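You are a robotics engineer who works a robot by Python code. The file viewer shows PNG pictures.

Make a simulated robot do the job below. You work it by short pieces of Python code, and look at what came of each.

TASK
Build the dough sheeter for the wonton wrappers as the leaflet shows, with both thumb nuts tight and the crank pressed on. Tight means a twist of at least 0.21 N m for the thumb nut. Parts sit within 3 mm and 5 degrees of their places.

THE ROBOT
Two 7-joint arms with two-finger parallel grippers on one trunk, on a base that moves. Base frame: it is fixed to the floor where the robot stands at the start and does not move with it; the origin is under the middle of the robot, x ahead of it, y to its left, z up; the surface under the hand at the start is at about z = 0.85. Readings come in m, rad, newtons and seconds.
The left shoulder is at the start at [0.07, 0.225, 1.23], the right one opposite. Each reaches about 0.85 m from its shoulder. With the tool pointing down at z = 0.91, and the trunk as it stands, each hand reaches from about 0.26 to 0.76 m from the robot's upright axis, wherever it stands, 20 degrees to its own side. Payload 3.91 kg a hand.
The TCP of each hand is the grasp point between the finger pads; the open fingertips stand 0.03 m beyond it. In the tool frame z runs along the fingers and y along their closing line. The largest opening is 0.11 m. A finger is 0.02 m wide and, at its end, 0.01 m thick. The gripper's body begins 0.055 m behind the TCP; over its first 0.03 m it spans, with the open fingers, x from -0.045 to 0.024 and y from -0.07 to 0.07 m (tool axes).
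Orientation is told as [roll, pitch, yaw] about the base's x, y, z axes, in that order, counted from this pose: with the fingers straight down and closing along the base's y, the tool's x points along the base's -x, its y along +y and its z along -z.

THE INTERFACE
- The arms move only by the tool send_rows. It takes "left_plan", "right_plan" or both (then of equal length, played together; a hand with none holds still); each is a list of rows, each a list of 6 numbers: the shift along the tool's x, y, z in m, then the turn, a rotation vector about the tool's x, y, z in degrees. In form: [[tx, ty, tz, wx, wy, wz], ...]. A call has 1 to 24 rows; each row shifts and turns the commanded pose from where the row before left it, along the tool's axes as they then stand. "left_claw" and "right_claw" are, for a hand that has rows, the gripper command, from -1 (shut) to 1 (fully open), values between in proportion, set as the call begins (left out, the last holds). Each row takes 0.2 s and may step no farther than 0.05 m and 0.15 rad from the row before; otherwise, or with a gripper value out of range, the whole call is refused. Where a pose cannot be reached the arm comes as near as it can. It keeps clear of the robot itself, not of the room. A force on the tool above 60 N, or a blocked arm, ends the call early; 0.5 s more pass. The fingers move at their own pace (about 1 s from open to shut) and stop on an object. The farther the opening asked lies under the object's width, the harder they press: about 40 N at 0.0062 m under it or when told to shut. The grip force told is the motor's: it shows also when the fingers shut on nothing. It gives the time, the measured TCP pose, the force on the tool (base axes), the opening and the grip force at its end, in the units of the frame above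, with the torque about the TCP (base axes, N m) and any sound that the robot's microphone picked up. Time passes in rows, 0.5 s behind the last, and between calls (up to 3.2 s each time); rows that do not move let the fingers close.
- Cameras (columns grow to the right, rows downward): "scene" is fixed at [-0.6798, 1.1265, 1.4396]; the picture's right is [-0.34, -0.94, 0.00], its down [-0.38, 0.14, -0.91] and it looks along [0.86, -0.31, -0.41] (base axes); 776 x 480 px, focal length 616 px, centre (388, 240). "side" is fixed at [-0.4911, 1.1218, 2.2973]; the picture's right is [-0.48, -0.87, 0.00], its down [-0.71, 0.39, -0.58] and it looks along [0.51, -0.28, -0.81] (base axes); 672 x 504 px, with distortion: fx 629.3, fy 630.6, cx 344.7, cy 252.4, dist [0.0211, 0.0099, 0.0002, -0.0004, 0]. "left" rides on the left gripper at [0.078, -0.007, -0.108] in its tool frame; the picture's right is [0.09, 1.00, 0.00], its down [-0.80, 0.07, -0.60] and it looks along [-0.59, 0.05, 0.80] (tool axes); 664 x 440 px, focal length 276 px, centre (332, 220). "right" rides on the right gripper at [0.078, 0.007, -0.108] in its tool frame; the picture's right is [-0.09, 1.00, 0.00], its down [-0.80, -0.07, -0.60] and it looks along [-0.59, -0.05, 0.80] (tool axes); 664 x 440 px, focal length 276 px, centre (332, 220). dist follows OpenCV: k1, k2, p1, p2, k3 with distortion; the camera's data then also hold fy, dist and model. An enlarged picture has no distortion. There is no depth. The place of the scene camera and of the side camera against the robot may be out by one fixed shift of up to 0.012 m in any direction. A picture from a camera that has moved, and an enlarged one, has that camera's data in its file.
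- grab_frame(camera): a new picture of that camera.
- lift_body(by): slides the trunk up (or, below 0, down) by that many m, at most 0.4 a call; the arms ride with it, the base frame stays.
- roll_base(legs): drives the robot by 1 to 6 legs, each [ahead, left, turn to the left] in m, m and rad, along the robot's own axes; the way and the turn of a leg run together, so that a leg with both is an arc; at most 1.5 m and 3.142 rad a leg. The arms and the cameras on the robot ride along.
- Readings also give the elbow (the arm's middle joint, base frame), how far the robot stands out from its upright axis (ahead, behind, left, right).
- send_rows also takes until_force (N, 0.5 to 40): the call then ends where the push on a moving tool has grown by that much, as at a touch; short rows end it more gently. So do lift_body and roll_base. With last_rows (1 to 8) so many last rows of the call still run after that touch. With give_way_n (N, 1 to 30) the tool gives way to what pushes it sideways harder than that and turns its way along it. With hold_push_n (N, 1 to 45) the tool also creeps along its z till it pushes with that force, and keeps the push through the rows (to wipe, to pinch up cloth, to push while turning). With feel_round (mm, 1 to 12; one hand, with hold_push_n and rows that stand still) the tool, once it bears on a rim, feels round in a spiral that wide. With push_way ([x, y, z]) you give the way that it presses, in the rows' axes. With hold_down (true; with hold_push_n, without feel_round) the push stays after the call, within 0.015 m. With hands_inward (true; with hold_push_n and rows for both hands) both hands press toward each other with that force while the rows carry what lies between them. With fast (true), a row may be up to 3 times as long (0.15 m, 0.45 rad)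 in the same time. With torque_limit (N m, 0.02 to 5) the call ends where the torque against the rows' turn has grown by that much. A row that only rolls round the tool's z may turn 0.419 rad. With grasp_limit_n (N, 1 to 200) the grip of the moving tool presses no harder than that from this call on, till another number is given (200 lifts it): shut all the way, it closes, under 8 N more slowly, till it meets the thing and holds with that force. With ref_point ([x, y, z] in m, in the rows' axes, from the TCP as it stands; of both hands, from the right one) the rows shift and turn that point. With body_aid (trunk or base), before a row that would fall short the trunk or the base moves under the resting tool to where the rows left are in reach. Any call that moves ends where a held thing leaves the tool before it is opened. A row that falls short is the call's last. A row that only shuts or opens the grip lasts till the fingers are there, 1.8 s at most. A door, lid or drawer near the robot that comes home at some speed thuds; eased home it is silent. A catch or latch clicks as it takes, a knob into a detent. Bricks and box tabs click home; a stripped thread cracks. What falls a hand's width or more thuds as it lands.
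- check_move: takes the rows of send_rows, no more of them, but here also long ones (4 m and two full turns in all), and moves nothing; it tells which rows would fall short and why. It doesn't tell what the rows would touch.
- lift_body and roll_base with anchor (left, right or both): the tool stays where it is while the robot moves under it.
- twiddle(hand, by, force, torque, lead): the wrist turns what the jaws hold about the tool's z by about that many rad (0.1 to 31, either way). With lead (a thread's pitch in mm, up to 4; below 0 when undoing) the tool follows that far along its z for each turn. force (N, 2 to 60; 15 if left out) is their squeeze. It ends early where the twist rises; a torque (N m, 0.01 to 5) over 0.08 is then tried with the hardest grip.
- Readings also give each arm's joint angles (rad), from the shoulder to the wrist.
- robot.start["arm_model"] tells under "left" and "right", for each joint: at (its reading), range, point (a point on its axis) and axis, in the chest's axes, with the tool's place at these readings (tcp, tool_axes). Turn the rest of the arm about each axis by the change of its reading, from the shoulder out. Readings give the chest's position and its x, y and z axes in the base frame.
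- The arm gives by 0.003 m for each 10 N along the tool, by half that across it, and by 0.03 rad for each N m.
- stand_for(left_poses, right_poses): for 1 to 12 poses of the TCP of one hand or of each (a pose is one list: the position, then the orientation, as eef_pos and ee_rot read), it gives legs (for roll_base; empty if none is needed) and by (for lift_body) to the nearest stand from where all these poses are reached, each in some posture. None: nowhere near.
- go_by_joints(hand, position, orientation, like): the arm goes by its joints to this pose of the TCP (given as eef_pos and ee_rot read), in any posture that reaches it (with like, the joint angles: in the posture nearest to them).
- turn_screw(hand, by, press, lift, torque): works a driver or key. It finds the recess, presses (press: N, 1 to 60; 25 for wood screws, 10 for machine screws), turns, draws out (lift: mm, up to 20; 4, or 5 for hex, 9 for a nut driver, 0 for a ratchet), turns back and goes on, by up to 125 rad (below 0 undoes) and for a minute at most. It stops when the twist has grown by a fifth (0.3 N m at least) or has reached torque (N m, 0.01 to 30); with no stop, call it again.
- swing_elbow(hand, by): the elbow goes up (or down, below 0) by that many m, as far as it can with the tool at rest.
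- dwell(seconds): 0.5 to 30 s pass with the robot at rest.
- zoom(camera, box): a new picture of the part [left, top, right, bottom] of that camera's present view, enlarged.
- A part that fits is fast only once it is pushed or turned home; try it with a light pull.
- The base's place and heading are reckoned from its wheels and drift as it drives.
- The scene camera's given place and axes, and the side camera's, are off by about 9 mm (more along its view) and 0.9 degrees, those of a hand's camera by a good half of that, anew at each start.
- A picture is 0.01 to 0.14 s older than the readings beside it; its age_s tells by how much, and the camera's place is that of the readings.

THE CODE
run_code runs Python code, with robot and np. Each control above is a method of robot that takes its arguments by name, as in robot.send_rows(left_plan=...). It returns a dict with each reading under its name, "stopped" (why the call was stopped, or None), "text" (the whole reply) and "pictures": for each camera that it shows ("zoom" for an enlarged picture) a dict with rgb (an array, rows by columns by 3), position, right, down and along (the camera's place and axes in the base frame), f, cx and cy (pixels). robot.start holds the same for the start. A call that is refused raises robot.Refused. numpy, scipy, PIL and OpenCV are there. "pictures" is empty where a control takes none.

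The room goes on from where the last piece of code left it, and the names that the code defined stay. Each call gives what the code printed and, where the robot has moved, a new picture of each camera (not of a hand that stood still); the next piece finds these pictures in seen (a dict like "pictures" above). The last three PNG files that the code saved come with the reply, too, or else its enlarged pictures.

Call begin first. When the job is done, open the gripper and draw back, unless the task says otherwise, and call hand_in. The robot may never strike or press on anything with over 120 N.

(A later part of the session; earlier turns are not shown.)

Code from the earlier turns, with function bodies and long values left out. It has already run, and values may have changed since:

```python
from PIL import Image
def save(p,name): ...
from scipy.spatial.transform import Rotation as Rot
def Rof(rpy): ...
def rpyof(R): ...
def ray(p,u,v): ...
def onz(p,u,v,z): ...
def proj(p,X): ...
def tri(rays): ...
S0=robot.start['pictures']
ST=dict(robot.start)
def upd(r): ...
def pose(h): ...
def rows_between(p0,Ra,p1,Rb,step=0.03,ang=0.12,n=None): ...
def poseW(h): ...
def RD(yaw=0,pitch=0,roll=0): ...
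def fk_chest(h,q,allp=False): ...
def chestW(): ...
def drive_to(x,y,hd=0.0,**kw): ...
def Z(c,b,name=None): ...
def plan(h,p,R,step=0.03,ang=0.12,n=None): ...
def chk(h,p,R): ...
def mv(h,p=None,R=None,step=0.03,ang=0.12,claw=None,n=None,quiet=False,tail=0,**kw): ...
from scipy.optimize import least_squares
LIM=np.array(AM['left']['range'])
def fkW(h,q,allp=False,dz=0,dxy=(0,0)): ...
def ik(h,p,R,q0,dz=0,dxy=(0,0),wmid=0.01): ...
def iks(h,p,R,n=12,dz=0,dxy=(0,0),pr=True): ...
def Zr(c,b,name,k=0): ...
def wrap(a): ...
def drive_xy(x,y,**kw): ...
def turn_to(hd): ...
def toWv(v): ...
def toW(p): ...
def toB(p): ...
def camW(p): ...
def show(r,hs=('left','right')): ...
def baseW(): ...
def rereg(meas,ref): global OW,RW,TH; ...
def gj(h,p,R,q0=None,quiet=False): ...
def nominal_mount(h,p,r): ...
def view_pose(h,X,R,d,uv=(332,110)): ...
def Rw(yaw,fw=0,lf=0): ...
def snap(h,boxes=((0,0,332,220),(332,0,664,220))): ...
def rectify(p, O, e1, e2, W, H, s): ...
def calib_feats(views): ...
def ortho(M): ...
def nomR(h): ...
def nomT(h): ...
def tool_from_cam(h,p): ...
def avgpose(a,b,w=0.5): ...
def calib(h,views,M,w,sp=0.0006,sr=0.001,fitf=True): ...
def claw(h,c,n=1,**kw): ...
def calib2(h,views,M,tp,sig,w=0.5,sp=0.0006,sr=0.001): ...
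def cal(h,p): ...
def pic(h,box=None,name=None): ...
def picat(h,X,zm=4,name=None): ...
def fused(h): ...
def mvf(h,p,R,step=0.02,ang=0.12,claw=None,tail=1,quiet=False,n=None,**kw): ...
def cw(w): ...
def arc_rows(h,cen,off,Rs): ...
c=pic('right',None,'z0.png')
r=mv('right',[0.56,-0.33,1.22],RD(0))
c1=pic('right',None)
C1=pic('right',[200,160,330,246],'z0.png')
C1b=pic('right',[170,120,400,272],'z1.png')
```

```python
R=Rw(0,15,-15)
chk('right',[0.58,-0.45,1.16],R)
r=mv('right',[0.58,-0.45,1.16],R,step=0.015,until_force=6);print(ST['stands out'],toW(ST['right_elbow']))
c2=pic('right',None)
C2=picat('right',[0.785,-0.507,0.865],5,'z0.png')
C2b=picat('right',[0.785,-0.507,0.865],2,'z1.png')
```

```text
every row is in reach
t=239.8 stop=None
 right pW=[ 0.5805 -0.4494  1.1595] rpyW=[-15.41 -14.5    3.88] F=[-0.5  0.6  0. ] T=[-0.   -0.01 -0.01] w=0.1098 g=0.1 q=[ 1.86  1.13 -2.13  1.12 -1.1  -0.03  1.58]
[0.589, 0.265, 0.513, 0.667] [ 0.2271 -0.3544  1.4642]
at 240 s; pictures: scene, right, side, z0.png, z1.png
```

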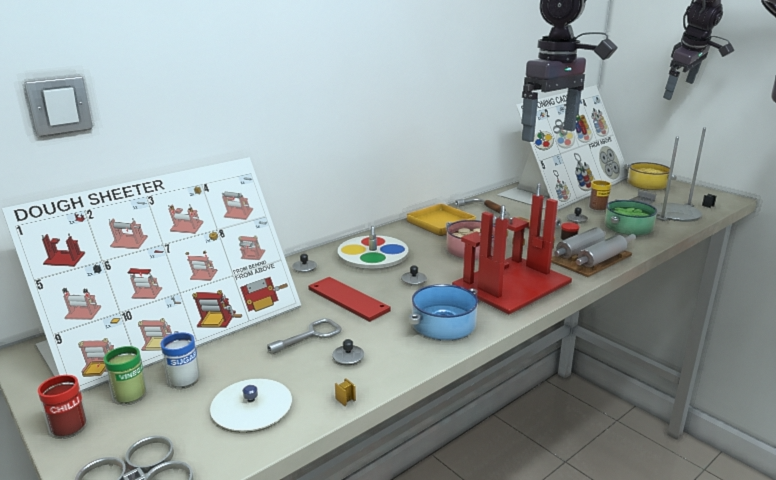

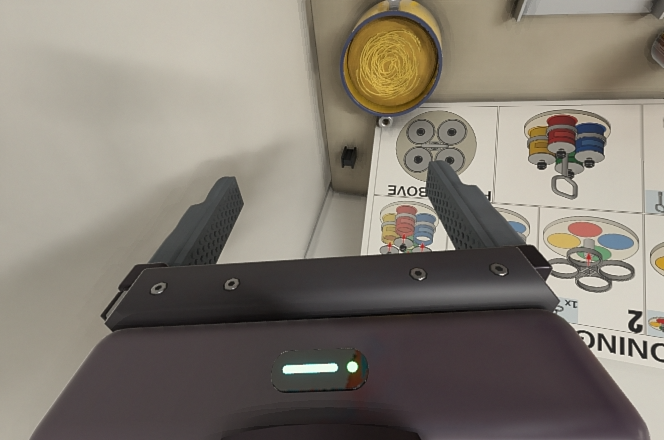

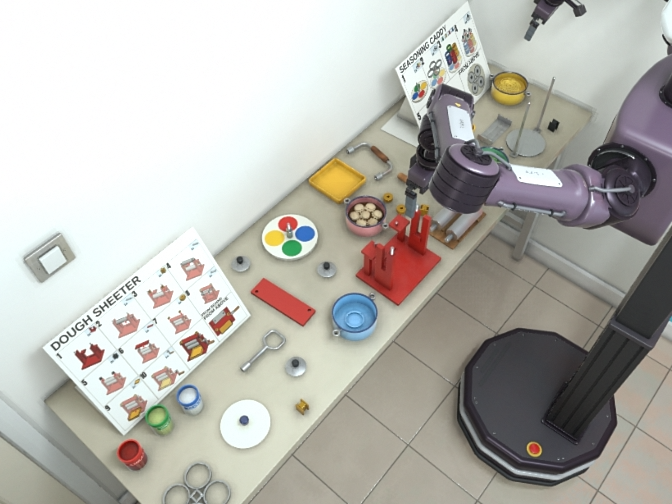

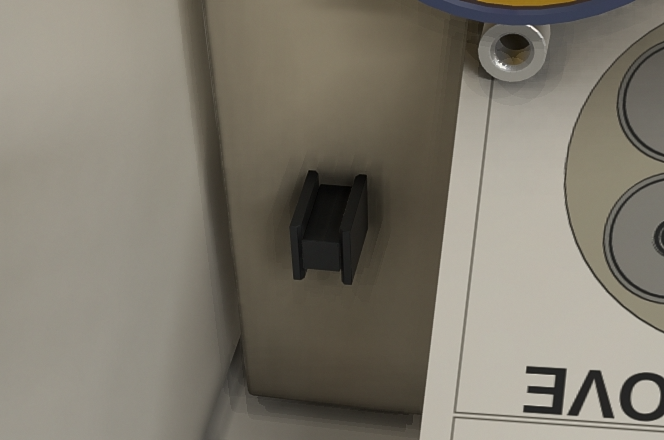

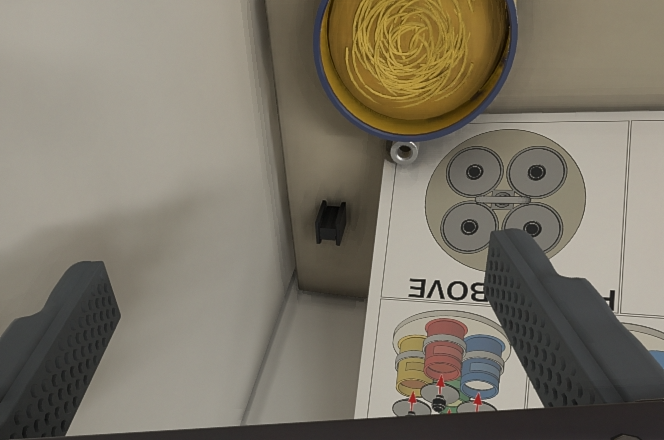

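```python
def T2(A,a,B,b):
    X,e=tri([ray(A,*a),ray(B,*b)]);return X,round(e[0]*1000,1)
def line2(A,a1,a2,B,b1,b2):
    oa,d1=ray(A,*a1);_,d2=ray(A,*a2);na=np.cross(d1,d2)
    ob,e1=ray(B,*b1);_,e2=ray(B,*b2)
    return [ob+e*((oa-ob)@na)/(e@na) for e in(e1,e2)]
print('blk',T2(C1,(232,260),C2,(290,224)),T2(C1,(247,306),C2,(293,278)),T2(C1,(302,212),C2,(367,175)),T2(C1,(298,303),C2,(352,283)))
print('leaf',T2(C1,(356,364),C2,(455,413)),'ear',T2(C1,(363,73),C2,(510,52)))
print('edge',line2(C1,(337,60),(327,439),C2,(467,25),(420,439)))
print('tablecorner',T2(C1b,(227,363),C2b,(299,290)),onz(C2,249,394,0.849),onz(C2,206,0,0.849),onz(C2,418,414,0.849))
print('wall',line2(C1b,(222,348),(196,412),C2b,(297,272),(238,430)))
print('pot',[onz(c2,*uv,0.893) for uv in[(340,65),(443,62),(391,12),(391,116)]])
print(fused('right'),C1['position'],C2['position'])
im=np.array(C1b['rgb']);Image.fromarray(np.clip(im[280:440,120:360]*1.6,0,255).astype(np.uint8)).resize((960,640)).save('z0.png')
im=np.array(C2b['rgb']);Image.fromarray(np.clip(im[220:440,150:400]*1.5,0,255).astype(np.uint8)).resize((750,660)).save('z1.png')
```

```text
blk (array([ 0.776 , -0.5189,  0.8825]), 1.0) (array([ 0.7965, -0.5179,  0.8857]), 0.4) (array([ 0.7741, -0.4972,  0.8547]), 0.5) (array([ 0.7958, -0.497 ,  0.8865]), 0.8)
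leaf (array([ 0.757 , -0.449 ,  0.9783]), 0.5) ear (array([ 0.6933, -0.4471,  0.9007]), 0.1)
edge [array([ 0.7   , -0.4619,  0.8781]), array([ 0.7588, -0.4569,  0.9873])]
tablecorner (array([ 0.8869, -0.5478,  0.8589]), 0.6) [ 0.8963 -0.5508  0.849 ] [ 0.7143 -0.5499  0.849 ] [ 0.8964 -0.4782  0.849 ]
wall [array([ 0.8843, -0.5551,  0.8352]), array([ 0.8848, -0.5595,  1.0317])]
pot [array([ 0.6231, -0.5081,  0.893 ]), array([ 0.6179, -0.3881,  0.893 ]), array([ 0.5698, -0.4501,  0.893 ]), array([ 0.6881, -0.4405,  0.893 ])]
(array([ 0.581 , -0.4497,  1.16  ]), array([[-0.9659,  0.002 ,  0.2589],
       [-0.0647,  0.9664, -0.2489],
       [-0.2507, -0.2571, -0.9333]])) [ 0.4817 -0.3246  1.3335] [ 0.4741 -0.4192  1.2452]
at 240 s; pictures: z0.png, z1.png
```

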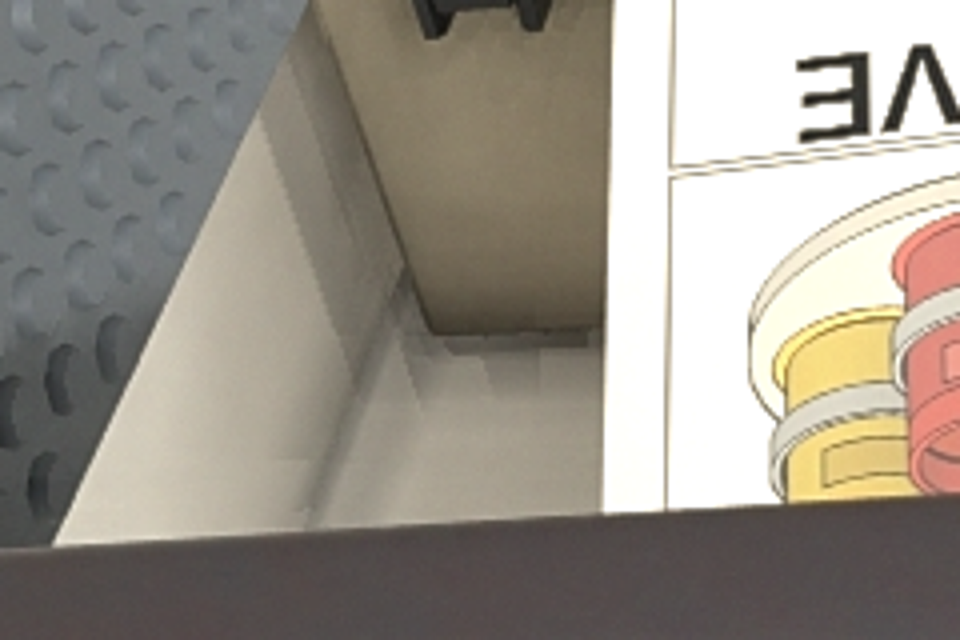

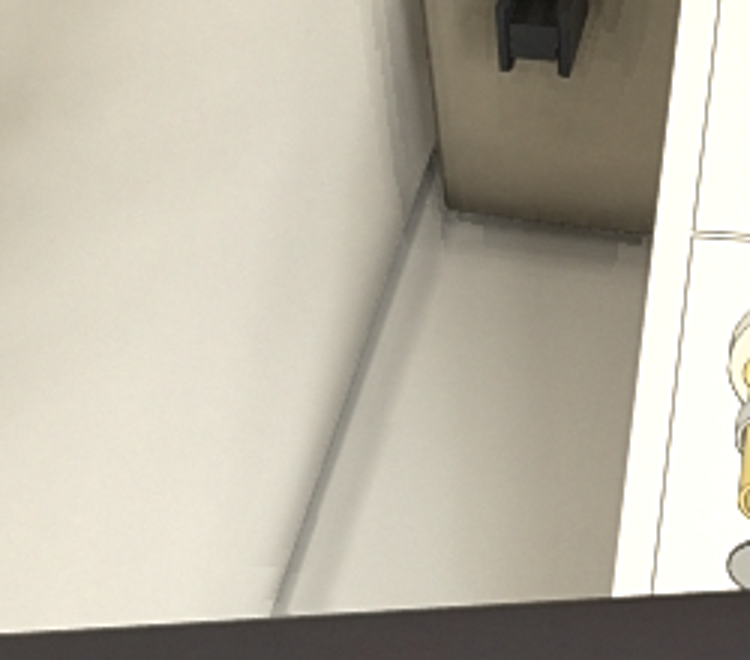

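```python
r=mv('right',[0.5,-0.2,1.22],RD(0),quiet=True)
HP=[]
for i,yaw in enumerate((-131,-41)):
    r=mv('left',[0.42,0.45,1.12],RD(yaw),quiet=True,tail=1)
    tp,tR=fused('left');scw=camW(S0['scene']);u,v=proj(scw,tp+[0,0,0.11])
    p=Z('scene',[u-135,v-84,u+135,v+84]);HP.append((p,tp,tR,np.array(ST['left_joint angles'])));save(p,f'z{i}.png');print(u,v)
```

```text
471.7069834866234 98.77041254087251
470.5405130549557 96.9873786734048
at 251 s; pictures: scene, right, left, side, z0.png, z1.png
```

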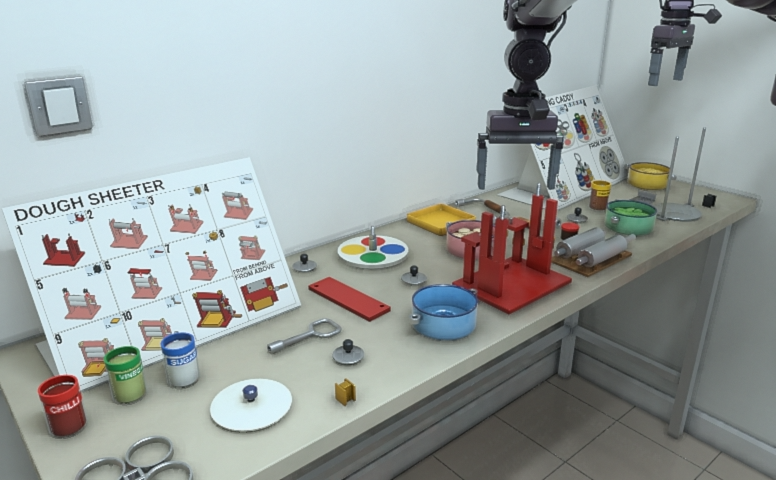

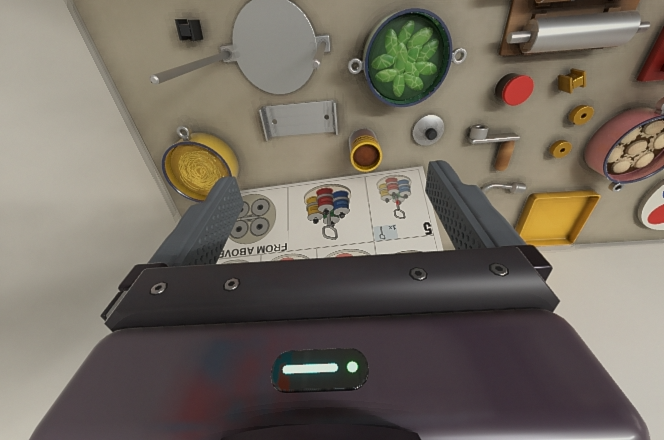

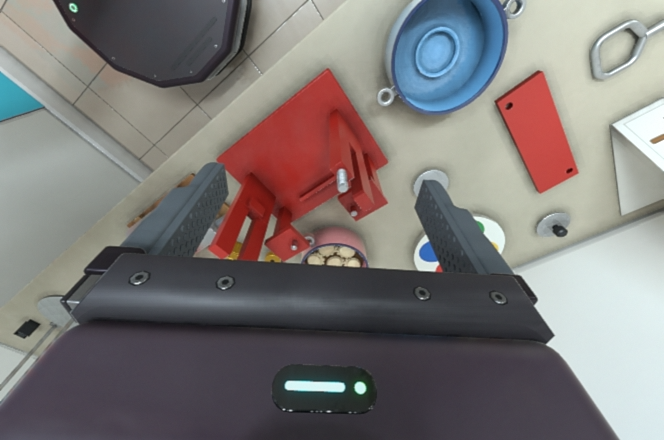

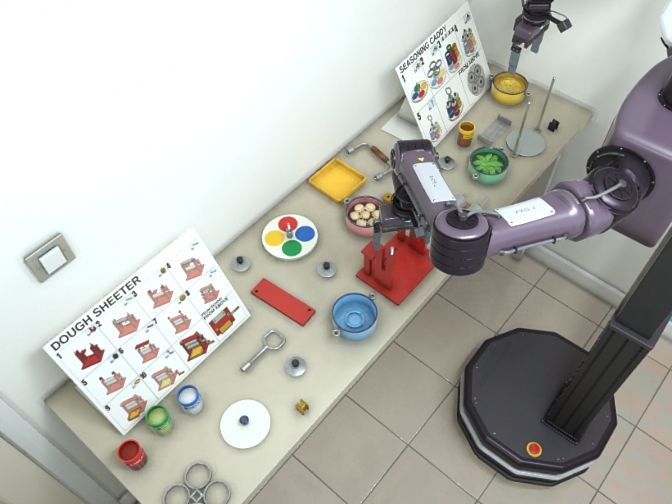

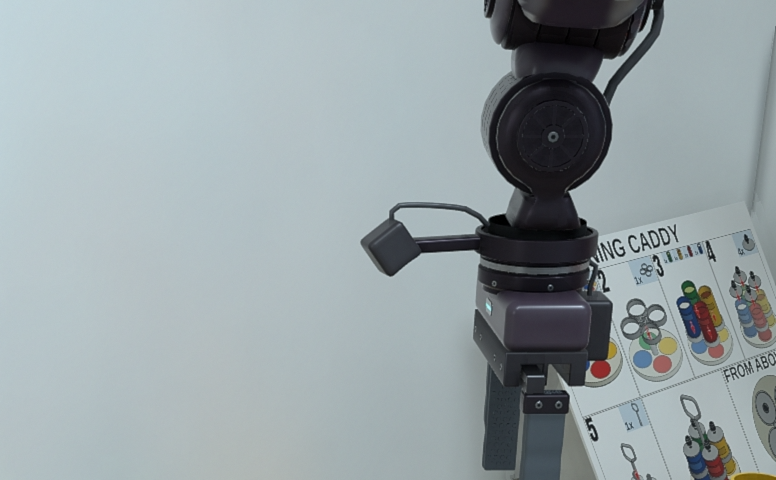

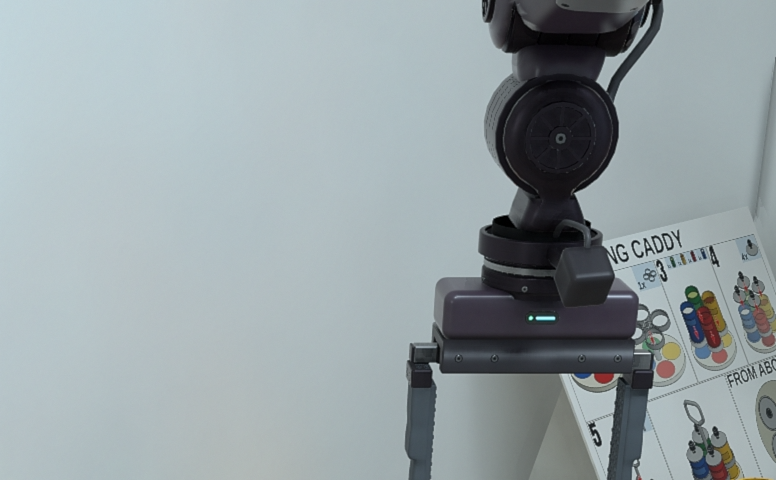

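```python
def boxpts(x0,x1,y0,y1,z0,z1,s=0.006):
    g=np.stack(np.meshgrid(*[np.linspace(a,b,max(2,int(np.ceil((b-a)/s))+1)) for a,b in((x0,x1),(y0,y1),(z0,z1))],indexing='ij'),-1).reshape(-1,3)
    k=(np.isclose(g[:,0],x0)|np.isclose(g[:,0],x1)|np.isclose(g[:,1],y0)|np.isclose(g[:,1],y1)|np.isclose(g[:,2],z0)|np.isclose(g[:,2],z1))
    return g[k]
def sph(c,r,n=200):
    i=np.arange(n)+.5;ph=np.arccos(1-2*i/n);th=np.pi*(1+5**.5)*i
    return np.array(c)+r*np.c_[np.cos(th)*np.sin(ph),np.sin(th)*np.sin(ph),np.cos(ph)]
def handmodel(h,w):
    s=-1 if h=='left' else 1
    M={}
    M['fing']=np.vstack([boxpts(-.01,.01,*sorted((k*w/2,k*(w/2+0.012))),0,0.03) for k in(1,-1)]+[boxpts(-.013,.013,*sorted((k*w/2,k*(w/2+0.018))),-0.055,0) for k in(1,-1)])
    M['body']=boxpts(-.025,.025,-max(.062,w/2+.018),max(.062,w/2+.018),-0.103,-0.055)
    M['box']=boxpts(-.046,-.02,-.022,.022,-0.103,-0.065)
    a=np.linspace(0,2*np.pi,40)
    M['ring']=np.vstack([np.c_[0.04*np.cos(a),0.04*np.sin(a),np.full(40,z)] for z in np.linspace(-0.14,-0.1,6)])
    M['cam']=np.vstack([sph([0.089,s*0.008,-0.12],0.023),boxpts(0.04,0.085,-0.005,0.018,-0.15,-0.12)])
    M['wrist']=sph([0,0,-0.19],0.052)
    return M
def d_env(P):
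    D={}
    D['wall']=P[:,1]+0.557;D['back']=0.885-P[:,0]
    o=np.array([0.70,0,0.878]);e=np.array([0.0588,0,0.1093]);e/=np.linalg.norm(e);nn=np.array([-e[2],0,e[0]])
    a=(P-o)@e;b=(P-o)@nn
    da=np.maximum(np.maximum(-0.035-a,a-0.26),0);db=np.maximum(np.maximum(b,-0.004-b),0);dt=np.maximum(-0.461-P[:,1],0)
    D['leaf']=np.sqrt(da**2+db**2+dt**2)
    dr=np.maximum(np.hypot(P[:,0]-0.627,P[:,1]+0.447)-0.062,0);D['pot']=np.hypot(dr,np.maximum(P[:,2]-0.903,0))
    dr=np.maximum(np.hypot(P[:,0]-0.693,P[:,1]+0.447)-0.012,0);D['ear']=np.hypot(dr,np.maximum(P[:,2]-0.905,0))
    return D
def clear(h,p,R,w,detail=False):
    M=handmodel(h,w) if (h,w) not in _HM else _HM[(h,w)];_HM[(h,w)]=M
    out={}
    for k,pts in M.items():
        for e,d in d_env(p+pts@R.T).items(): out[(k,e)]=d.min()
    if detail: return sorted([(round(v*1000,1),k) for k,v in out.items()])[:6]
    return min(out.values())
_HM={}
KB=np.array([0.786,-0.508,0.849])
def gpose(yaw,fw,lf):
    R=Rw(yaw,fw,lf);ph=np.radians(fw)
    # block tipped about its front-bottom edge; fingertips 6 mm up its faces
    c=KB+[-0.012,0,0]+0.012*np.array([np.cos(ph),0,np.sin(ph)])+0.007*np.array([-np.sin(ph),0,np.cos(ph)])+[0,0,0.004]
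    return c-0.03*R[:,2],R
for fw in(15,20,25,30,35):
    best=[]
    for yaw in(-100,-95,-90,-85,-80,-75):
        for lf in(0,-3,-6,-9,-12):
            p,R=gpose(yaw,fw,lf)
            best.append((min(clear('right',p-d*R[:,2],R,0.05) for d in(0,0.02,0.04,0.06,0.09,0.12)),yaw,lf))
    best.sort(reverse=True);print(fw,[(round(a*1000,1),b,c) for a,b,c in best[:4]])
    p,R=gpose(best[0][1],fw,best[0][2]);print('   ',p,clear('right',p,R,0.05,True))
```

```text
15 [(np.float64(1.9), -80, -3), (np.float64(0.0), -75, -3), (np.float64(0.0), -75, -6), (np.float64(0.0), -75, -9)]
    [ 0.776  -0.5065  0.8918] [(np.float64(2.2), ('cam', 'leaf')), (np.float64(2.2), ('ring', 'leaf')), (np.float64(4.6), ('box', 'wall')), (np.float64(8.2), ('wrist', 'wall')), (np.float64(11.1), ('body', 'leaf')), (np.float64(15.7), ('ring', 'wall'))]
20 [(np.float64(5.7), -85, -3), (np.float64(2.9), -80, -3), (np.float64(1.6), -90, -3), (np.float64(0.0), -75, -3)]
    [ 0.7726 -0.5065  0.8918] [(np.float64(5.7), ('box', 'wall')), (np.float64(6.7), ('cam', 'leaf')), (np.float64(6.7), ('ring', 'leaf')), (np.float64(7.9), ('wrist', 'wall')), (np.float64(11.7), ('body', 'leaf')), (np.float64(15.5), ('ring', 'wall'))]
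25 [(np.float64(7.1), -90, -3), (np.float64(6.2), -95, -3), (np.float64(5.5), -90, -6), (np.float64(5.4), -85, -3)]
    [ 0.7692 -0.5066  0.8916] [(np.float64(7.1), ('box', 'wall')), (np.float64(7.8), ('wrist', 'wall')), (np.float64(11.7), ('cam', 'leaf')), (np.float64(13.3), ('ring', 'leaf')), (np.float64(14.2), ('body', 'pot')), (np.float64(14.6), ('body', 'leaf'))]
30 [(np.float64(6.0), -95, -3), (np.float64(5.9), -90, -3), (np.float64(5.2), -85, -3), (np.float64(5.0), -100, -6)]
    [ 0.7659 -0.5066  0.891 ] [(np.float64(6.0), ('body', 'pot')), (np.float64(6.1), ('box', 'wall')), (np.float64(7.4), ('wrist', 'wall')), (np.float64(14.9), ('ring', 'wall')), (np.float64(16.7), ('cam', 'leaf')), (np.float64(17.3), ('body', 'ear'))]
35 [(np.float64(3.3), -80, -3), (np.float64(0.5), -75, -3), (np.float64(0.4), -85, -3), (np.float64(0.3), -95, -3)]
    [ 0.7626 -0.5067  0.8902] [(np.float64(3.3), ('body', 'pot')), (np.float64(3.6), ('box', 'wall')), (np.float64(5.0), ('body', 'leaf')), (np.float64(6.5), ('wrist', 'wall')), (np.float64(14.6), ('ring', 'wall')), (np.float64(15.6), ('body', 'wall'))]
at 251 s; pictures: none, as the robot has not moved
```

```python
c3=pic('right',None)
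print(T2(c,(42,88),c3,(155,79)),T2(c,(188,72),c3,(316,63)),onz(c3,228,52,0.857),onz(c3,321,44,0.857))
def fkB(h,q,b,zc):
    Rc=Rot.from_euler('z',b[2]).as_matrix();cc=np.array([b[0],b[1],zc])
    P,Rt,pts,axs=fk_chest(h,q,True);return cc+Rc@P,Rc@Rt,cc+pts@Rc.T,axs@Rc.T
def ikB(h,p,R,q0,b,zc,wmid=0.01):
    mid=LIM.mean(1);half=(LIM[:,1]-LIM[:,0])/2
    def f(q):
        P,Rt,_,_=fkB(h,q,b,zc)
        return np.r_[(P-p)*10,Rot.from_matrix(R.T@Rt).as_rotvec()*3,wmid*((q-mid)/half)**3*3]
    s=least_squares(f,np.clip(q0,LIM[:,0]+1e-3,LIM[:,1]-1e-3),bounds=(LIM[:,0],LIM[:,1]),max_nfev=60)
    q=s.x;return q,np.linalg.norm(f(q)[:6]),np.min(np.minimum(q-LIM[:,0],LIM[:,1]-q))
pg,Rg=gpose(-90,25,-4.5);print(pg,clear('right',pg,Rg,0.05,True))
for b in([0.1,0.1,0],[0.15,0.05,0],[0.18,0.05,-0.4],[0.1,-0.05,0],[0.1,-0.1,0],[0.15,0.0,-0.3],[0.15,-0.1,0.3]):
    print('base',b)
    for q0 in([0.4,0.3,0,0.9,-0.8,-1.3,1.9],[1.0,0.6,-1.5,0.9,-1.0,-0.1,-2.5],[1.0,0.6,-1.5,0.9,-1.0,-0.1,2.9],[0.9,-0.2,1.3,0.8,1.1,-0.5,-0.7]):
        q,e,m=ikB('right',pg,Rg,np.array(q0),b,1.43)
        if e<0.01:
            pts=fkB('right',q,b,1.43)[2];print('  ',q.round(2),round(m,2),'elbow',pts[3].round(2),'j5',pts[4].round(3),'j6',pts[5].round(3))
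```

```text
(array([ 0.455 , -0.3576,  1.0631]), 0.4) (array([ 0.4548, -0.2125,  1.058 ]), 0.2) [ 0.4523 -0.3552  0.857 ] [ 0.4541 -0.2159  0.857 ]
[ 0.7692 -0.5059  0.8915] [(np.float64(9.2), ('box', 'wall')), (np.float64(10.5), ('cam', 'leaf')), (np.float64(11.0), ('body', 'leaf')), (np.float64(11.1), ('ring', 'leaf')), (np.float64(13.0), ('wrist', 'wall')), (np.float64(13.2), ('body', 'pot'))]
base [0.1, 0.1, 0]
base [0.15, 0.05, 0]
base [0.18, 0.05, -0.4]
base [0.1, -0.05, 0]
base [0.1, -0.1, 0]
   [ 0.8   0.21  0.3   0.3  -0.02 -0.68  1.19] 0.26 elbow [ 0.39 -0.4   1.24] j5 [ 0.624 -0.472  1.096] j6 [ 0.689 -0.492  1.063]
   [ 1.07  0.31 -2.47  0.22 -0.25  0.4  -2.42] 0.09 elbow [ 0.41 -0.41  1.28] j5 [ 0.642 -0.466  1.116] j6 [ 0.688 -0.492  1.063]
   [ 0.8   0.21  0.3   0.3  -0.02 -0.68  1.19] 0.26 elbow [ 0.39 -0.4   1.24] j5 [ 0.624 -0.472  1.096] j6 [ 0.689 -0.492  1.063]
base [0.15, 0.0, -0.3]
base [0.15, -0.1, 0.3]
   [ 0.14  0.3   0.64  1.09 -0.38 -0.91  1.55] 0.7 elbow [ 0.36 -0.38  1.15] j5 [ 0.616 -0.49   1.08 ] j6 [ 0.689 -0.492  1.063]
   [ 1.02  1.13 -1.95  1.1  -0.31 -0.09 -2.76] 0.24 elbow [ 0.47 -0.51  1.35] j5 [ 0.66  -0.493  1.132] j6 [ 0.689 -0.492  1.063]
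   [ 0.05  0.59  0.26  1.05 -0.59 -0.7   2.15] 0.85 elbow [ 0.36 -0.45  1.19] j5 [ 0.628 -0.516  1.1  ] j6 [ 0.689 -0.492  1.063]
   [ 0.75 -0.02  1.47  1.06  0.53 -0.79 -0.13] 0.38 elbow [ 0.48 -0.25  1.21] j5 [ 0.673 -0.436  1.109] j6 [ 0.689 -0.492  1.063]
at 251 s; pictures: none, as the robot has not moved
```

```python
way=[np.array([0.62,-0.33,1.17]),np.array([0.66,-0.42,1.12]),pg-0.12*Rg[:,2],pg-0.06*Rg[:,2],pg]
print([round(clear('right',w,Rg,0.05)*1000,1) for w in way])
for b in([0.18,-0.1,0],[0.22,-0.08,0],[0.2,-0.1,0.2]):
    print('base',b)
    for q0 in([0.4,0.3,0,0.9,-0.8,-1.3,1.9],[0.9,-0.2,1.3,0.8,1.1,-0.5,-0.7],[1.0,0.6,-2,0.9,-0.5,-0.1,-2.5]):
        q=np.array(q0);print(' seed',q0)
        for w in way[::-1]:
            q,e,m=ikB('right',w,Rg,q,b,1.43,0.003);pts=fkB('right',q,b,1.43)[2]
            print('  ',q.round(2),round(e,3),round(m,2),'elbow',pts[3].round(2),'j5',pts[4].round(3))
```

```text
[np.float64(162.3), np.float64(95.0), np.float64(17.7), np.float64(9.7), np.float64(9.2)]
base [0.18, -0.1, 0]
 seed [0.4, 0.3, 0, 0.9, -0.8, -1.3, 1.9]
   [ 0.32  0.26  0.19  0.99 -0.33 -0.88  1.64] 0.0 0.67 elbow [ 0.36 -0.41  1.16] j5 [ 0.617 -0.495  1.083]
   [ 0.19  0.24  0.28  1.3  -0.46 -1.06  1.73] 0.0 0.64 elbow [ 0.32 -0.4   1.15] j5 [ 0.59  -0.498  1.124]
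   [ 0.13  0.17  0.41  1.54 -0.63 -1.23  1.79] 0.0 0.57 elbow [ 0.31 -0.38  1.14] j5 [ 0.565 -0.5    1.166]
   [ 0.02  0.13  0.04  2.07  0.66 -1.67  0.89] 0.0 0.33 elbow [ 0.27 -0.37  1.13] j5 [ 0.53  -0.362  1.257]
   [-0.    0.35 -0.25  2.31  0.48 -1.84  1.45] 0.0 0.16 elbow [ 0.27 -0.42  1.15] j5 [ 0.483 -0.311  1.293]
 seed [0.9, -0.2, 1.3, 0.8, 1.1, -0.5, -0.7]
   [ 0.85 -0.23  1.37  0.94  0.59 -0.63 -0.23] 0.0 0.17 elbow [ 0.47 -0.28  1.24] j5 [ 0.672 -0.445  1.119]
   [ 0.61 -0.31  0.96  1.27  0.66 -0.94  0.  ] 0.0 0.09 elbow [ 0.42 -0.25  1.2 ] j5 [ 0.645 -0.424  1.152]
   [ 0.31 -0.2   0.55  1.55  0.54 -1.25  0.44] 0.0 0.2 elbow [ 0.35 -0.28  1.15] j5 [ 0.601 -0.419  1.175]
   [ 0.02  0.13  0.04  2.07  0.66 -1.67  0.89] 0.0 0.33 elbow [ 0.27 -0.37  1.13] j5 [ 0.53  -0.362  1.257]
   [-0.    0.35 -0.25  2.31  0.48 -1.84  1.45] 0.0 0.16 elbow [ 0.27 -0.42  1.15] j5 [ 0.483 -0.311  1.293]
 seed [1.0, 0.6, -2, 0.9, -0.5, -0.1, -2.5]
   [ 1.19  0.74 -2.11  0.98 -0.38 -0.08 -2.75] 0.0 0.25 elbow [ 0.46 -0.52  1.34] j5 [ 0.659 -0.492  1.132]
   [ 1.29  0.95 -2.02  1.3  -0.5  -0.22 -2.81] 0.0 0.19 elbow [ 0.43 -0.56  1.37] j5 [ 0.637 -0.498  1.187]
   [ 1.32  1.13 -1.88  1.54 -0.64 -0.32 -2.84] 0.0 0.16 elbow [ 0.39 -0.59  1.39] j5 [ 0.614 -0.501  1.241]
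   [ 1.46  1.27 -1.68  2.02 -1.09 -0.46 -2.5 ] 0.0 0.37 elbow [ 0.35 -0.61  1.42] j5 [ 0.57  -0.428  1.363]
   [ 1.93  1.01 -2.04  2.25 -1.24 -0.39 -1.97] 0.0 0.23 elbow [ 0.41 -0.57  1.48] j5 [ 0.534 -0.322  1.416]
base [0.22, -0.08, 0]
 seed [0.4, 0.3, 0, 0.9, -0.8, -1.3, 1.9]
   [ 0.18  0.27  0.28  1.13 -0.41 -0.9   1.66] 0.0 0.67 elbow [ 0.36 -0.39  1.15] j5 [ 0.616 -0.496  1.081]
   [ 0.08  0.23  0.38  1.41 -0.57 -1.06  1.75] 0.0 0.63 elbow [ 0.33 -0.38  1.14] j5 [ 0.59  -0.499  1.124]
   [ 0.06  0.14  0.53  1.63 -0.8  -1.23  1.85] 0.0 0.55 elbow [ 0.32 -0.36  1.14] j5 [ 0.566 -0.504  1.167]
   [-0.09  0.11  0.12  2.18  0.74 -1.69  0.75] 0.0 0.32 elbow [ 0.28 -0.34  1.13] j5 [ 0.537 -0.355  1.258]
   [-0.15  0.41 -0.2   2.44  0.6  -1.83  1.35] 0.0 0.08 elbow [ 0.26 -0.42  1.15] j5 [ 0.484 -0.305  1.293]
 seed [0.9, -0.2, 1.3, 0.8, 1.1, -0.5, -0.7]
   [ 1.04 -0.23  1.8   1.09  0.62 -0.55 -0.69] 0.0 0.18 elbow [ 0.54 -0.26  1.28] j5 [ 0.685 -0.457  1.129]
   [ 1.38 -0.22  2.16  1.39  0.68 -0.46 -1.16] 0.0 0.18 elbow [ 0.58 -0.26  1.36] j5 [ 0.663 -0.469  1.19 ]
   [ 1.61 -0.2   2.28  1.64  0.72 -0.42 -1.41] 0.0 0.2 elbow [ 0.58 -0.26  1.43] j5 [ 0.637 -0.473  1.246]
   [ 2.22 -0.29  2.57  2.19  0.58 -0.3  -1.66] 0.0 0.0 elbow [ 0.53 -0.23  1.59] j5 [ 0.569 -0.403  1.366]
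   [ 2.44 -0.4   2.57  2.42  0.75 -0.27 -1.74] 0.505 0.0 elbow [ 0.48 -0.2   1.63] j5 [ 0.519 -0.38   1.414]
 seed [1.0, 0.6, -2, 0.9, -0.5, -0.1, -2.5]
   [ 1.18  0.89 -2.09  1.14 -0.34 -0.14 -2.81] 0.0 0.19 elbow [ 0.47 -0.53  1.34] j5 [ 0.661 -0.497  1.132]
   [ 1.24  1.09 -1.97  1.42 -0.47 -0.26 -2.88] 0.0 0.12 elbow [ 0.43 -0.57  1.37] j5 [ 0.638 -0.501  1.186]
   [ 1.21  1.27 -1.78  1.65 -0.62 -0.35 -2.91] 0.0 0.09 elbow [ 0.38 -0.59  1.39] j5 [ 0.614 -0.503  1.24 ]
   [ 1.23  1.43 -1.46  2.14 -1.09 -0.49 -2.57] 0.0 0.37 elbow [ 0.35 -0.6   1.41] j5 [ 0.569 -0.43   1.362]
   [ 1.91  1.17 -2.01  2.39 -1.3  -0.43 -1.99] 0.0 0.12 elbow [ 0.42 -0.58  1.47] j5 [ 0.537 -0.323  1.416]
base [0.2, -0.1, 0.2]
 seed [0.4, 0.3, 0, 0.9, -0.8, -1.3, 1.9]
   [ 0.04  0.28  0.51  1.23 -0.44 -0.91  1.69] 0.0 0.68 elbow [ 0.36 -0.39  1.14] j5 [ 0.616 -0.498  1.081]
   [-0.03  0.2   0.63  1.5  -0.61 -1.07  1.77] 0.0 0.61 elbow [ 0.33 -0.38  1.14] j5 [ 0.59  -0.501  1.124]
   [-0.01  0.07  0.8   1.71 -0.81 -1.25  1.8 ] 0.0 0.48 elbow [ 0.33 -0.34  1.13] j5 [ 0.565 -0.501  1.165]
   [-0.18  0.09  0.31  2.25  0.8  -1.69  0.72] 0.0 0.26 elbow [ 0.28 -0.35  1.13] j5 [ 0.539 -0.353  1.258]
   [-0.33  0.43 -0.02  2.51  0.67 -1.82  1.37] 0.0 0.0 elbow [ 0.27 -0.45  1.16] j5 [ 0.483 -0.306  1.294]
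 seed [0.9, -0.2, 1.3, 0.8, 1.1, -0.5, -0.7]
   [ 0.96 -0.14  1.78  1.2   0.61 -0.67 -0.58] 0.0 0.26 elbow [ 0.55 -0.24  1.26] j5 [ 0.688 -0.448  1.124]
   [ 1.22 -0.17  1.97  1.47  0.76 -0.64 -0.97] 0.0 0.24 elbow [ 0.58 -0.22  1.32] j5 [ 0.672 -0.457  1.185]
   [ 1.47 -0.14  2.11  1.71  0.84 -0.57 -1.3 ] 0.0 0.27 elbow [ 0.6  -0.23  1.39] j5 [ 0.647 -0.467  1.244]
   [ 2.17 -0.17  2.41  2.26  0.64 -0.36 -1.68] 0.0 0.16 elbow [ 0.55 -0.22  1.59] j5 [ 0.574 -0.403  1.366]
   [ 2.47 -0.4   2.57  2.51  0.6  -0.29 -1.57] 0.201 0.0 elbow [ 0.47 -0.17  1.64] j5 [ 0.529 -0.337  1.417]
 seed [1.0, 0.6, -2, 0.9, -0.5, -0.1, -2.5]
   [ 1.05  1.13 -1.95  1.25 -0.31 -0.2  -2.81] 0.0 0.19 elbow [ 0.48 -0.54  1.35] j5 [ 0.662 -0.501  1.133]
   [ 0.99  1.33 -1.74  1.52 -0.44 -0.3  -2.88] 0.0 0.12 elbow [ 0.44 -0.58  1.38] j5 [ 0.639 -0.504  1.186]
   [ 0.71  1.5  -1.33  1.74 -0.57 -0.36 -2.88] 0.0 0.12 elbow [ 0.4 -0.6  1.4] j5 [ 0.615 -0.504  1.24 ]
   [ 0.29  1.75 -0.67  2.24 -0.89 -0.43 -2.47] 0.0 0.27 elbow [ 0.37 -0.6   1.47] j5 [ 0.569 -0.425  1.363]
   [ 1.74  1.43 -1.82  2.47 -1.43 -0.48 -1.94] 0.0 0.04 elbow [ 0.43 -0.59  1.44] j5 [ 0.541 -0.323  1.416]
at 251 s; pictures: none, as the robot has not moved
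```

```python
b=baseW()
r=mv('left',[0.40,b[1]+0.27,1.22],RD(0),quiet=True)
r=mv('right',[0.45,-0.12,1.22],RD(0),quiet=True)
r=drive_xy(-0.18,0.12);b=baseW()
r=gj('right',[b[0]+0.46,b[1]-0.22,1.16],Rg,np.array([0,0.35,-0.25,2.3,0.48,-1.84,1.45]))
r=claw('right',cw(0.046),3)
print(ST['stands out'],toW(ST['right_elbow']))
for bb in([0.22,-0.03,0],[0.24,-0.04,0],[0.22,-0.03,-0.15]):
    q=np.array([0.4,0.3,0,0.9,-0.8,-1.3,1.9])
    for w in way[::-1][:3]:
        q,e,m=ikB('right',w,Rg,q,bb,1.43,0.003);pts=fkB('right',q,bb,1.43)[2]
        print(bb,q.round(2),round(e,3),round(m,2),'elbow',pts[3].round(2),'j5',pts[4].round(3))
```

```text
base [-0.1781  0.1185  0.0337] None
ik [ 0.02  0.33 -0.23  2.25  0.48 -1.82  1.45] 0.0005 0.19
t=261.3 stop=None
 right pW=[ 0.2823 -0.1018  1.1595] rpyW=[ 24.98  -4.07 -89.91] F=[ 0.1 -0.   0.3] T=[0.02 0.   0.02] w=0.1098 g=0.0 q=[ 0.    0.32 -0.22  2.27  0.48 -1.82  1.44]
[0.5, 0.265, 0.544, 0.382] [-0.0804 -0.1929  1.1397]
[0.22, -0.03, 0] [ 0.25  0.34  0.34  1.   -0.48 -0.85  1.62] 0.0 0.74 elbow [ 0.37 -0.36  1.16] j5 [ 0.617 -0.494  1.085]
[0.22, -0.03, 0] [ 0.15  0.26  0.5   1.3  -0.62 -1.04  1.66] 0.0 0.66 elbow [ 0.35 -0.34  1.15] j5 [ 0.589 -0.493  1.125]
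[0.22, -0.03, 0] [ 0.14  0.14  0.68  1.53 -0.8  -1.24  1.69] 0.0 0.55 elbow [ 0.34 -0.31  1.14] j5 [ 0.564 -0.493  1.165]
[0.24, -0.04, 0] [ 0.16  0.36  0.31  1.11 -0.54 -0.84  1.74] 0.0 0.76 elbow [ 0.37 -0.38  1.16] j5 [ 0.618 -0.5    1.086]
[0.24, -0.04, 0] [ 0.07  0.24  0.51  1.39 -0.66 -1.05  1.71] 0.0 0.64 elbow [ 0.35 -0.35  1.14] j5 [ 0.589 -0.496  1.125]
[0.24, -0.04, 0] [ 0.08  0.12  0.69  1.6  -0.88 -1.24  1.77] 0.0 0.52 elbow [ 0.35 -0.32  1.14] j5 [ 0.565 -0.498  1.166]
[0.22, -0.03, -0.15] [ 0.43  0.29  0.12  0.84 -0.42 -0.81  1.6 ] 0.0 0.69 elbow [ 0.37 -0.37  1.18] j5 [ 0.618 -0.492  1.087]
[0.22, -0.03, -0.15] [ 0.28  0.26  0.25  1.18 -0.56 -1.02  1.68] 0.0 0.66 elbow [ 0.34 -0.36  1.16] j5 [ 0.589 -0.494  1.127]
[0.22, -0.03, -0.15] [ 0.23  0.18  0.41  1.43 -0.73 -1.21  1.72] 0.0 0.58 elbow [ 0.33 -0.34  1.15] j5 [ 0.564 -0.495  1.167]
at 263 s; pictures: scene, right, left, side
```

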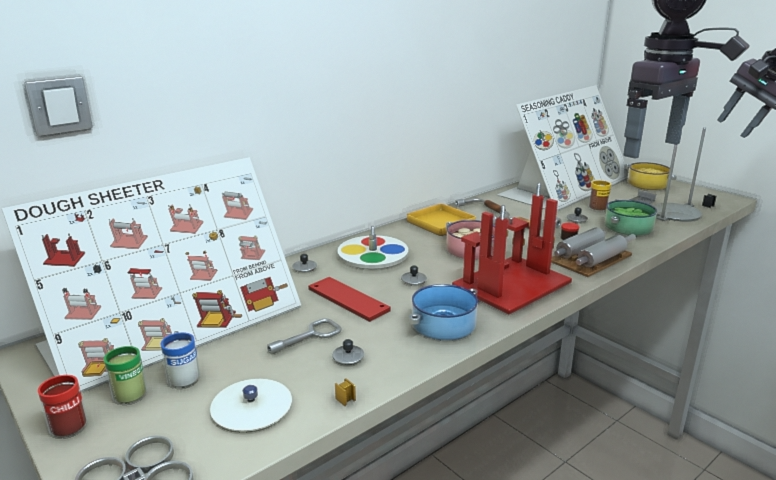

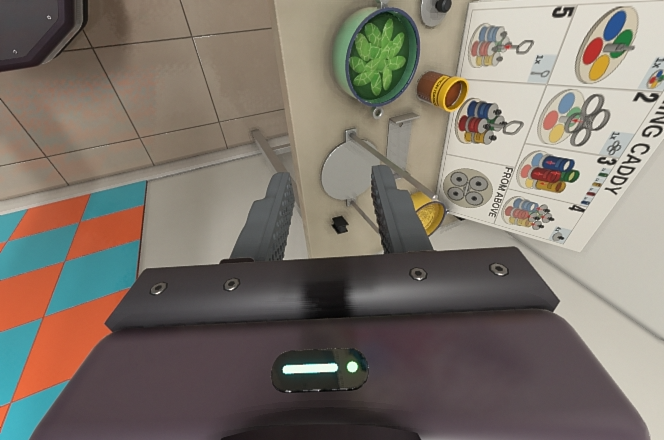

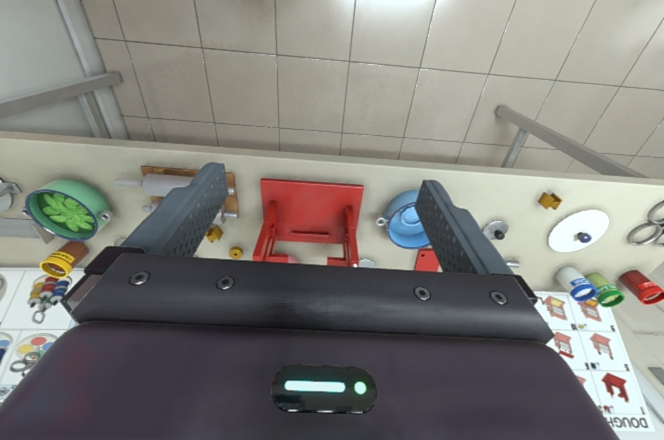

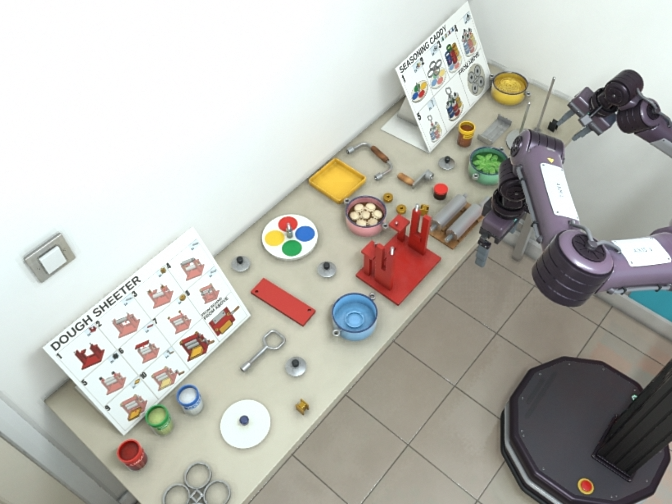

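```python
r=drive_xy(0.03,-0.06);print(ST['stands out'])
r=drive_xy(0.19,-0.06,until_force=10);show(r);print(ST['stands out'],toW(ST['right_elbow']))
```

```text
base [ 0.0205 -0.0531  0.0317] None
[0.5, 0.265, 0.544, 0.384]
base [ 0.1959 -0.0617  0.0317] None
t=269.5 stop=None
 left pW=[0.5985 0.203  1.2196] rpyW=[ 0.    0.   -0.42] F=[-0.1 -0.5  0. ] T=[ 0.   -0.02 -0.01] w=0.11 g=0.1 q=[ 2.23  1.   -2.14  2.12 -1.39  0.29  2.58]
 right pW=[ 0.6623 -0.2851  1.1595] rpyW=[ 24.87  -4.58 -89.91] F=[0.6 0.2 0.8] T=[ 0.01 -0.04 -0.02] w=0.0455 g=0.0 q=[ 0.    0.33 -0.23  2.27  0.48 -1.82  1.44]
[0.5, 0.265, 0.545, 0.384] [ 0.3004 -0.3796  1.1437]
at 269 s; pictures: scene, right, left, side
```

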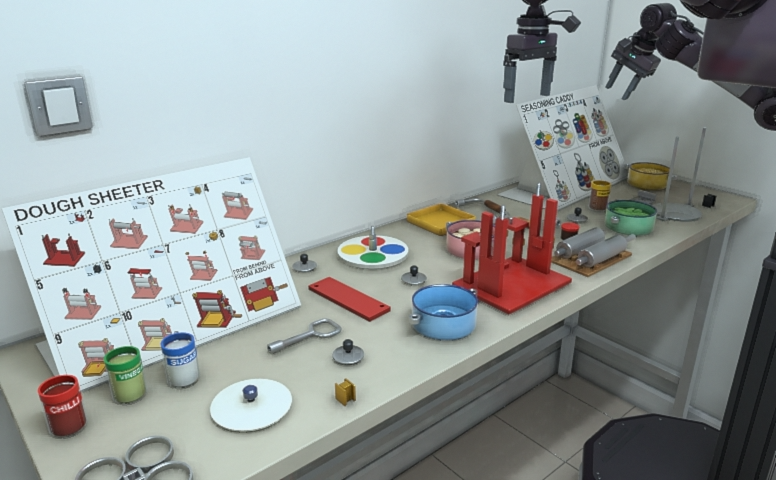

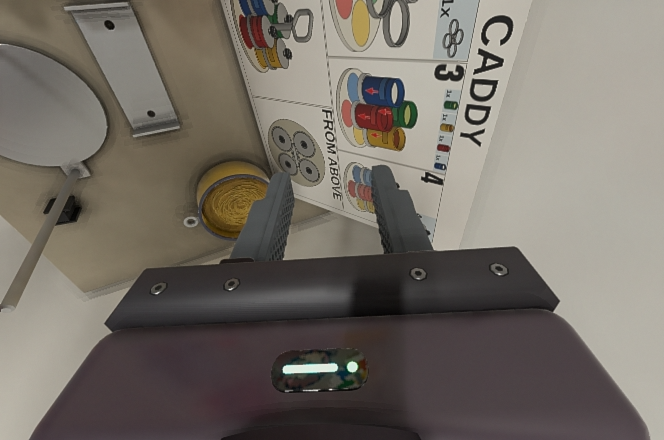

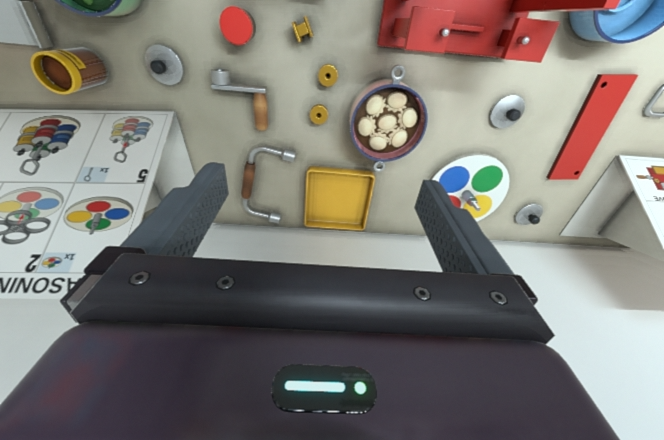

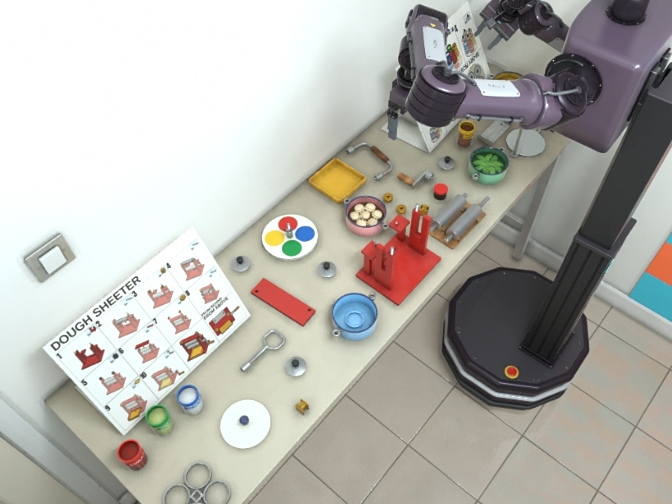

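```python
cr=pic('right');cl=pic('left')
ref=[onz(c3,274,121,0.852),onz(c3,328,116,0.852),onz(c3,581,115,0.863),onz(c3,561,149,0.863)]
me=[onz(cr,151,114,0.852),onz(cr,108,24,0.852),onz(cl,328,76,0.863),onz(cl,318,115,0.863)]
print(np.array(ref),np.array(me));rereg(me,ref);print(baseW())
ROD=[np.array([0.455,-0.357,1.063]),np.array([0.455,-0.213,1.063])]
def segd(P,a,b):
    t=np.clip((P-a)@(b-a)/((b-a)@(b-a)),0,1);return np.linalg.norm(P-a-t*(b-a))
def armstat(h='right'):
    P,R,pts=fkW(h,np.array(ST[h+'_joint angles']),True);b=baseW()
    tp,tR=poseW(h)
    print(' elbow',pts[3].round(3),'j5',pts[4].round(3),'rod-forearm',[round(segd(x,pts[3],pts[4]),3) for x in ROD],'out',ST['stands out'],'base',b.round(3),'hand',clear(h,tp,tR,0.05,True)[:3])
r=mvf('right',[0.66,-0.38,1.13],Rg,step=0.012,until_force=6);armstat()
r=mvf('right',[0.68,-0.45,1.08],Rg,step=0.012,until_force=6);armstat()
D1=picat('right',KB+[0,0,0.015],2.5,'z0.png')
```

```text
[[ 0.5591 -0.3092  0.852 ]
 [ 0.5586 -0.2155  0.852 ]
 [ 0.5889  0.2016  0.863 ]
 [ 0.647   0.1923  0.863 ]] [[ 0.5582 -0.3096  0.852 ]
 [ 0.5576 -0.2186  0.852 ]
 [ 0.5906  0.2037  0.863 ]
 [ 0.649   0.1917  0.863 ]]
rot 0.31756718175084897 shift [-0.0005  0.0005] resid [0.0002 0.0027 0.0027 0.0004]
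[ 0.1956 -0.0633  0.0373]
t=273.9 stop=None
 right pW=[ 0.6589 -0.3794  1.1278] rpyW=[ 24.98  -4.53 -89.88] F=[-1.   0.3 -0.1] T=[-0.04  0.04  0.  ] w=0.0455 g=0.1 q=[-0.08  0.1   0.14  2.21  0.51 -1.71  0.99]
  fused [ 0.6592 -0.379   1.1289] err mm [-0.8  1.  -1.1] deg [-0.02  0.07  0.08]
 elbow [ 0.273 -0.321  1.128] j5 [ 0.524 -0.329  1.263] rod-forearm [np.float64(0.147), np.float64(0.182)] out [0.493, 0.265, 0.544, 0.371] base [ 0.195 -0.063  0.037] hand [(np.float64(108.0), ('fing', 'leaf')), (np.float64(135.5), ('box', 'wall')), (np.float64(139.3), ('wrist', 'wall'))]
t=278.0 stop=None
 right pW=[ 0.6813 -0.4506  1.0814] rpyW=[ 24.98  -4.53 -89.88] F=[-0.3  0.3  0.4] T=[-0.07 -0.04 -0.01] w=0.0455 g=0.2 q=[ 0.07 -0.09  0.44  1.98  0.45 -1.57  0.68]
  fused [ 0.6817 -0.451   1.0817] err mm [ 1.7 -1.   1.7] deg [-0.06  0.03  0.08]
 elbow [ 0.314 -0.269  1.129] j5 [ 0.556 -0.383  1.23 ] rod-forearm [np.float64(0.121), np.float64(0.148)] out [0.512, 0.265, 0.544, 0.445] base [ 0.195 -0.063  0.037] hand [(np.float64(64.3), ('box', 'wall')), (np.float64(66.3), ('fing', 'leaf')), (np.float64(68.1), ('wrist', 'wall'))]
at 278 s; pictures: scene, right, side, z0.png
```

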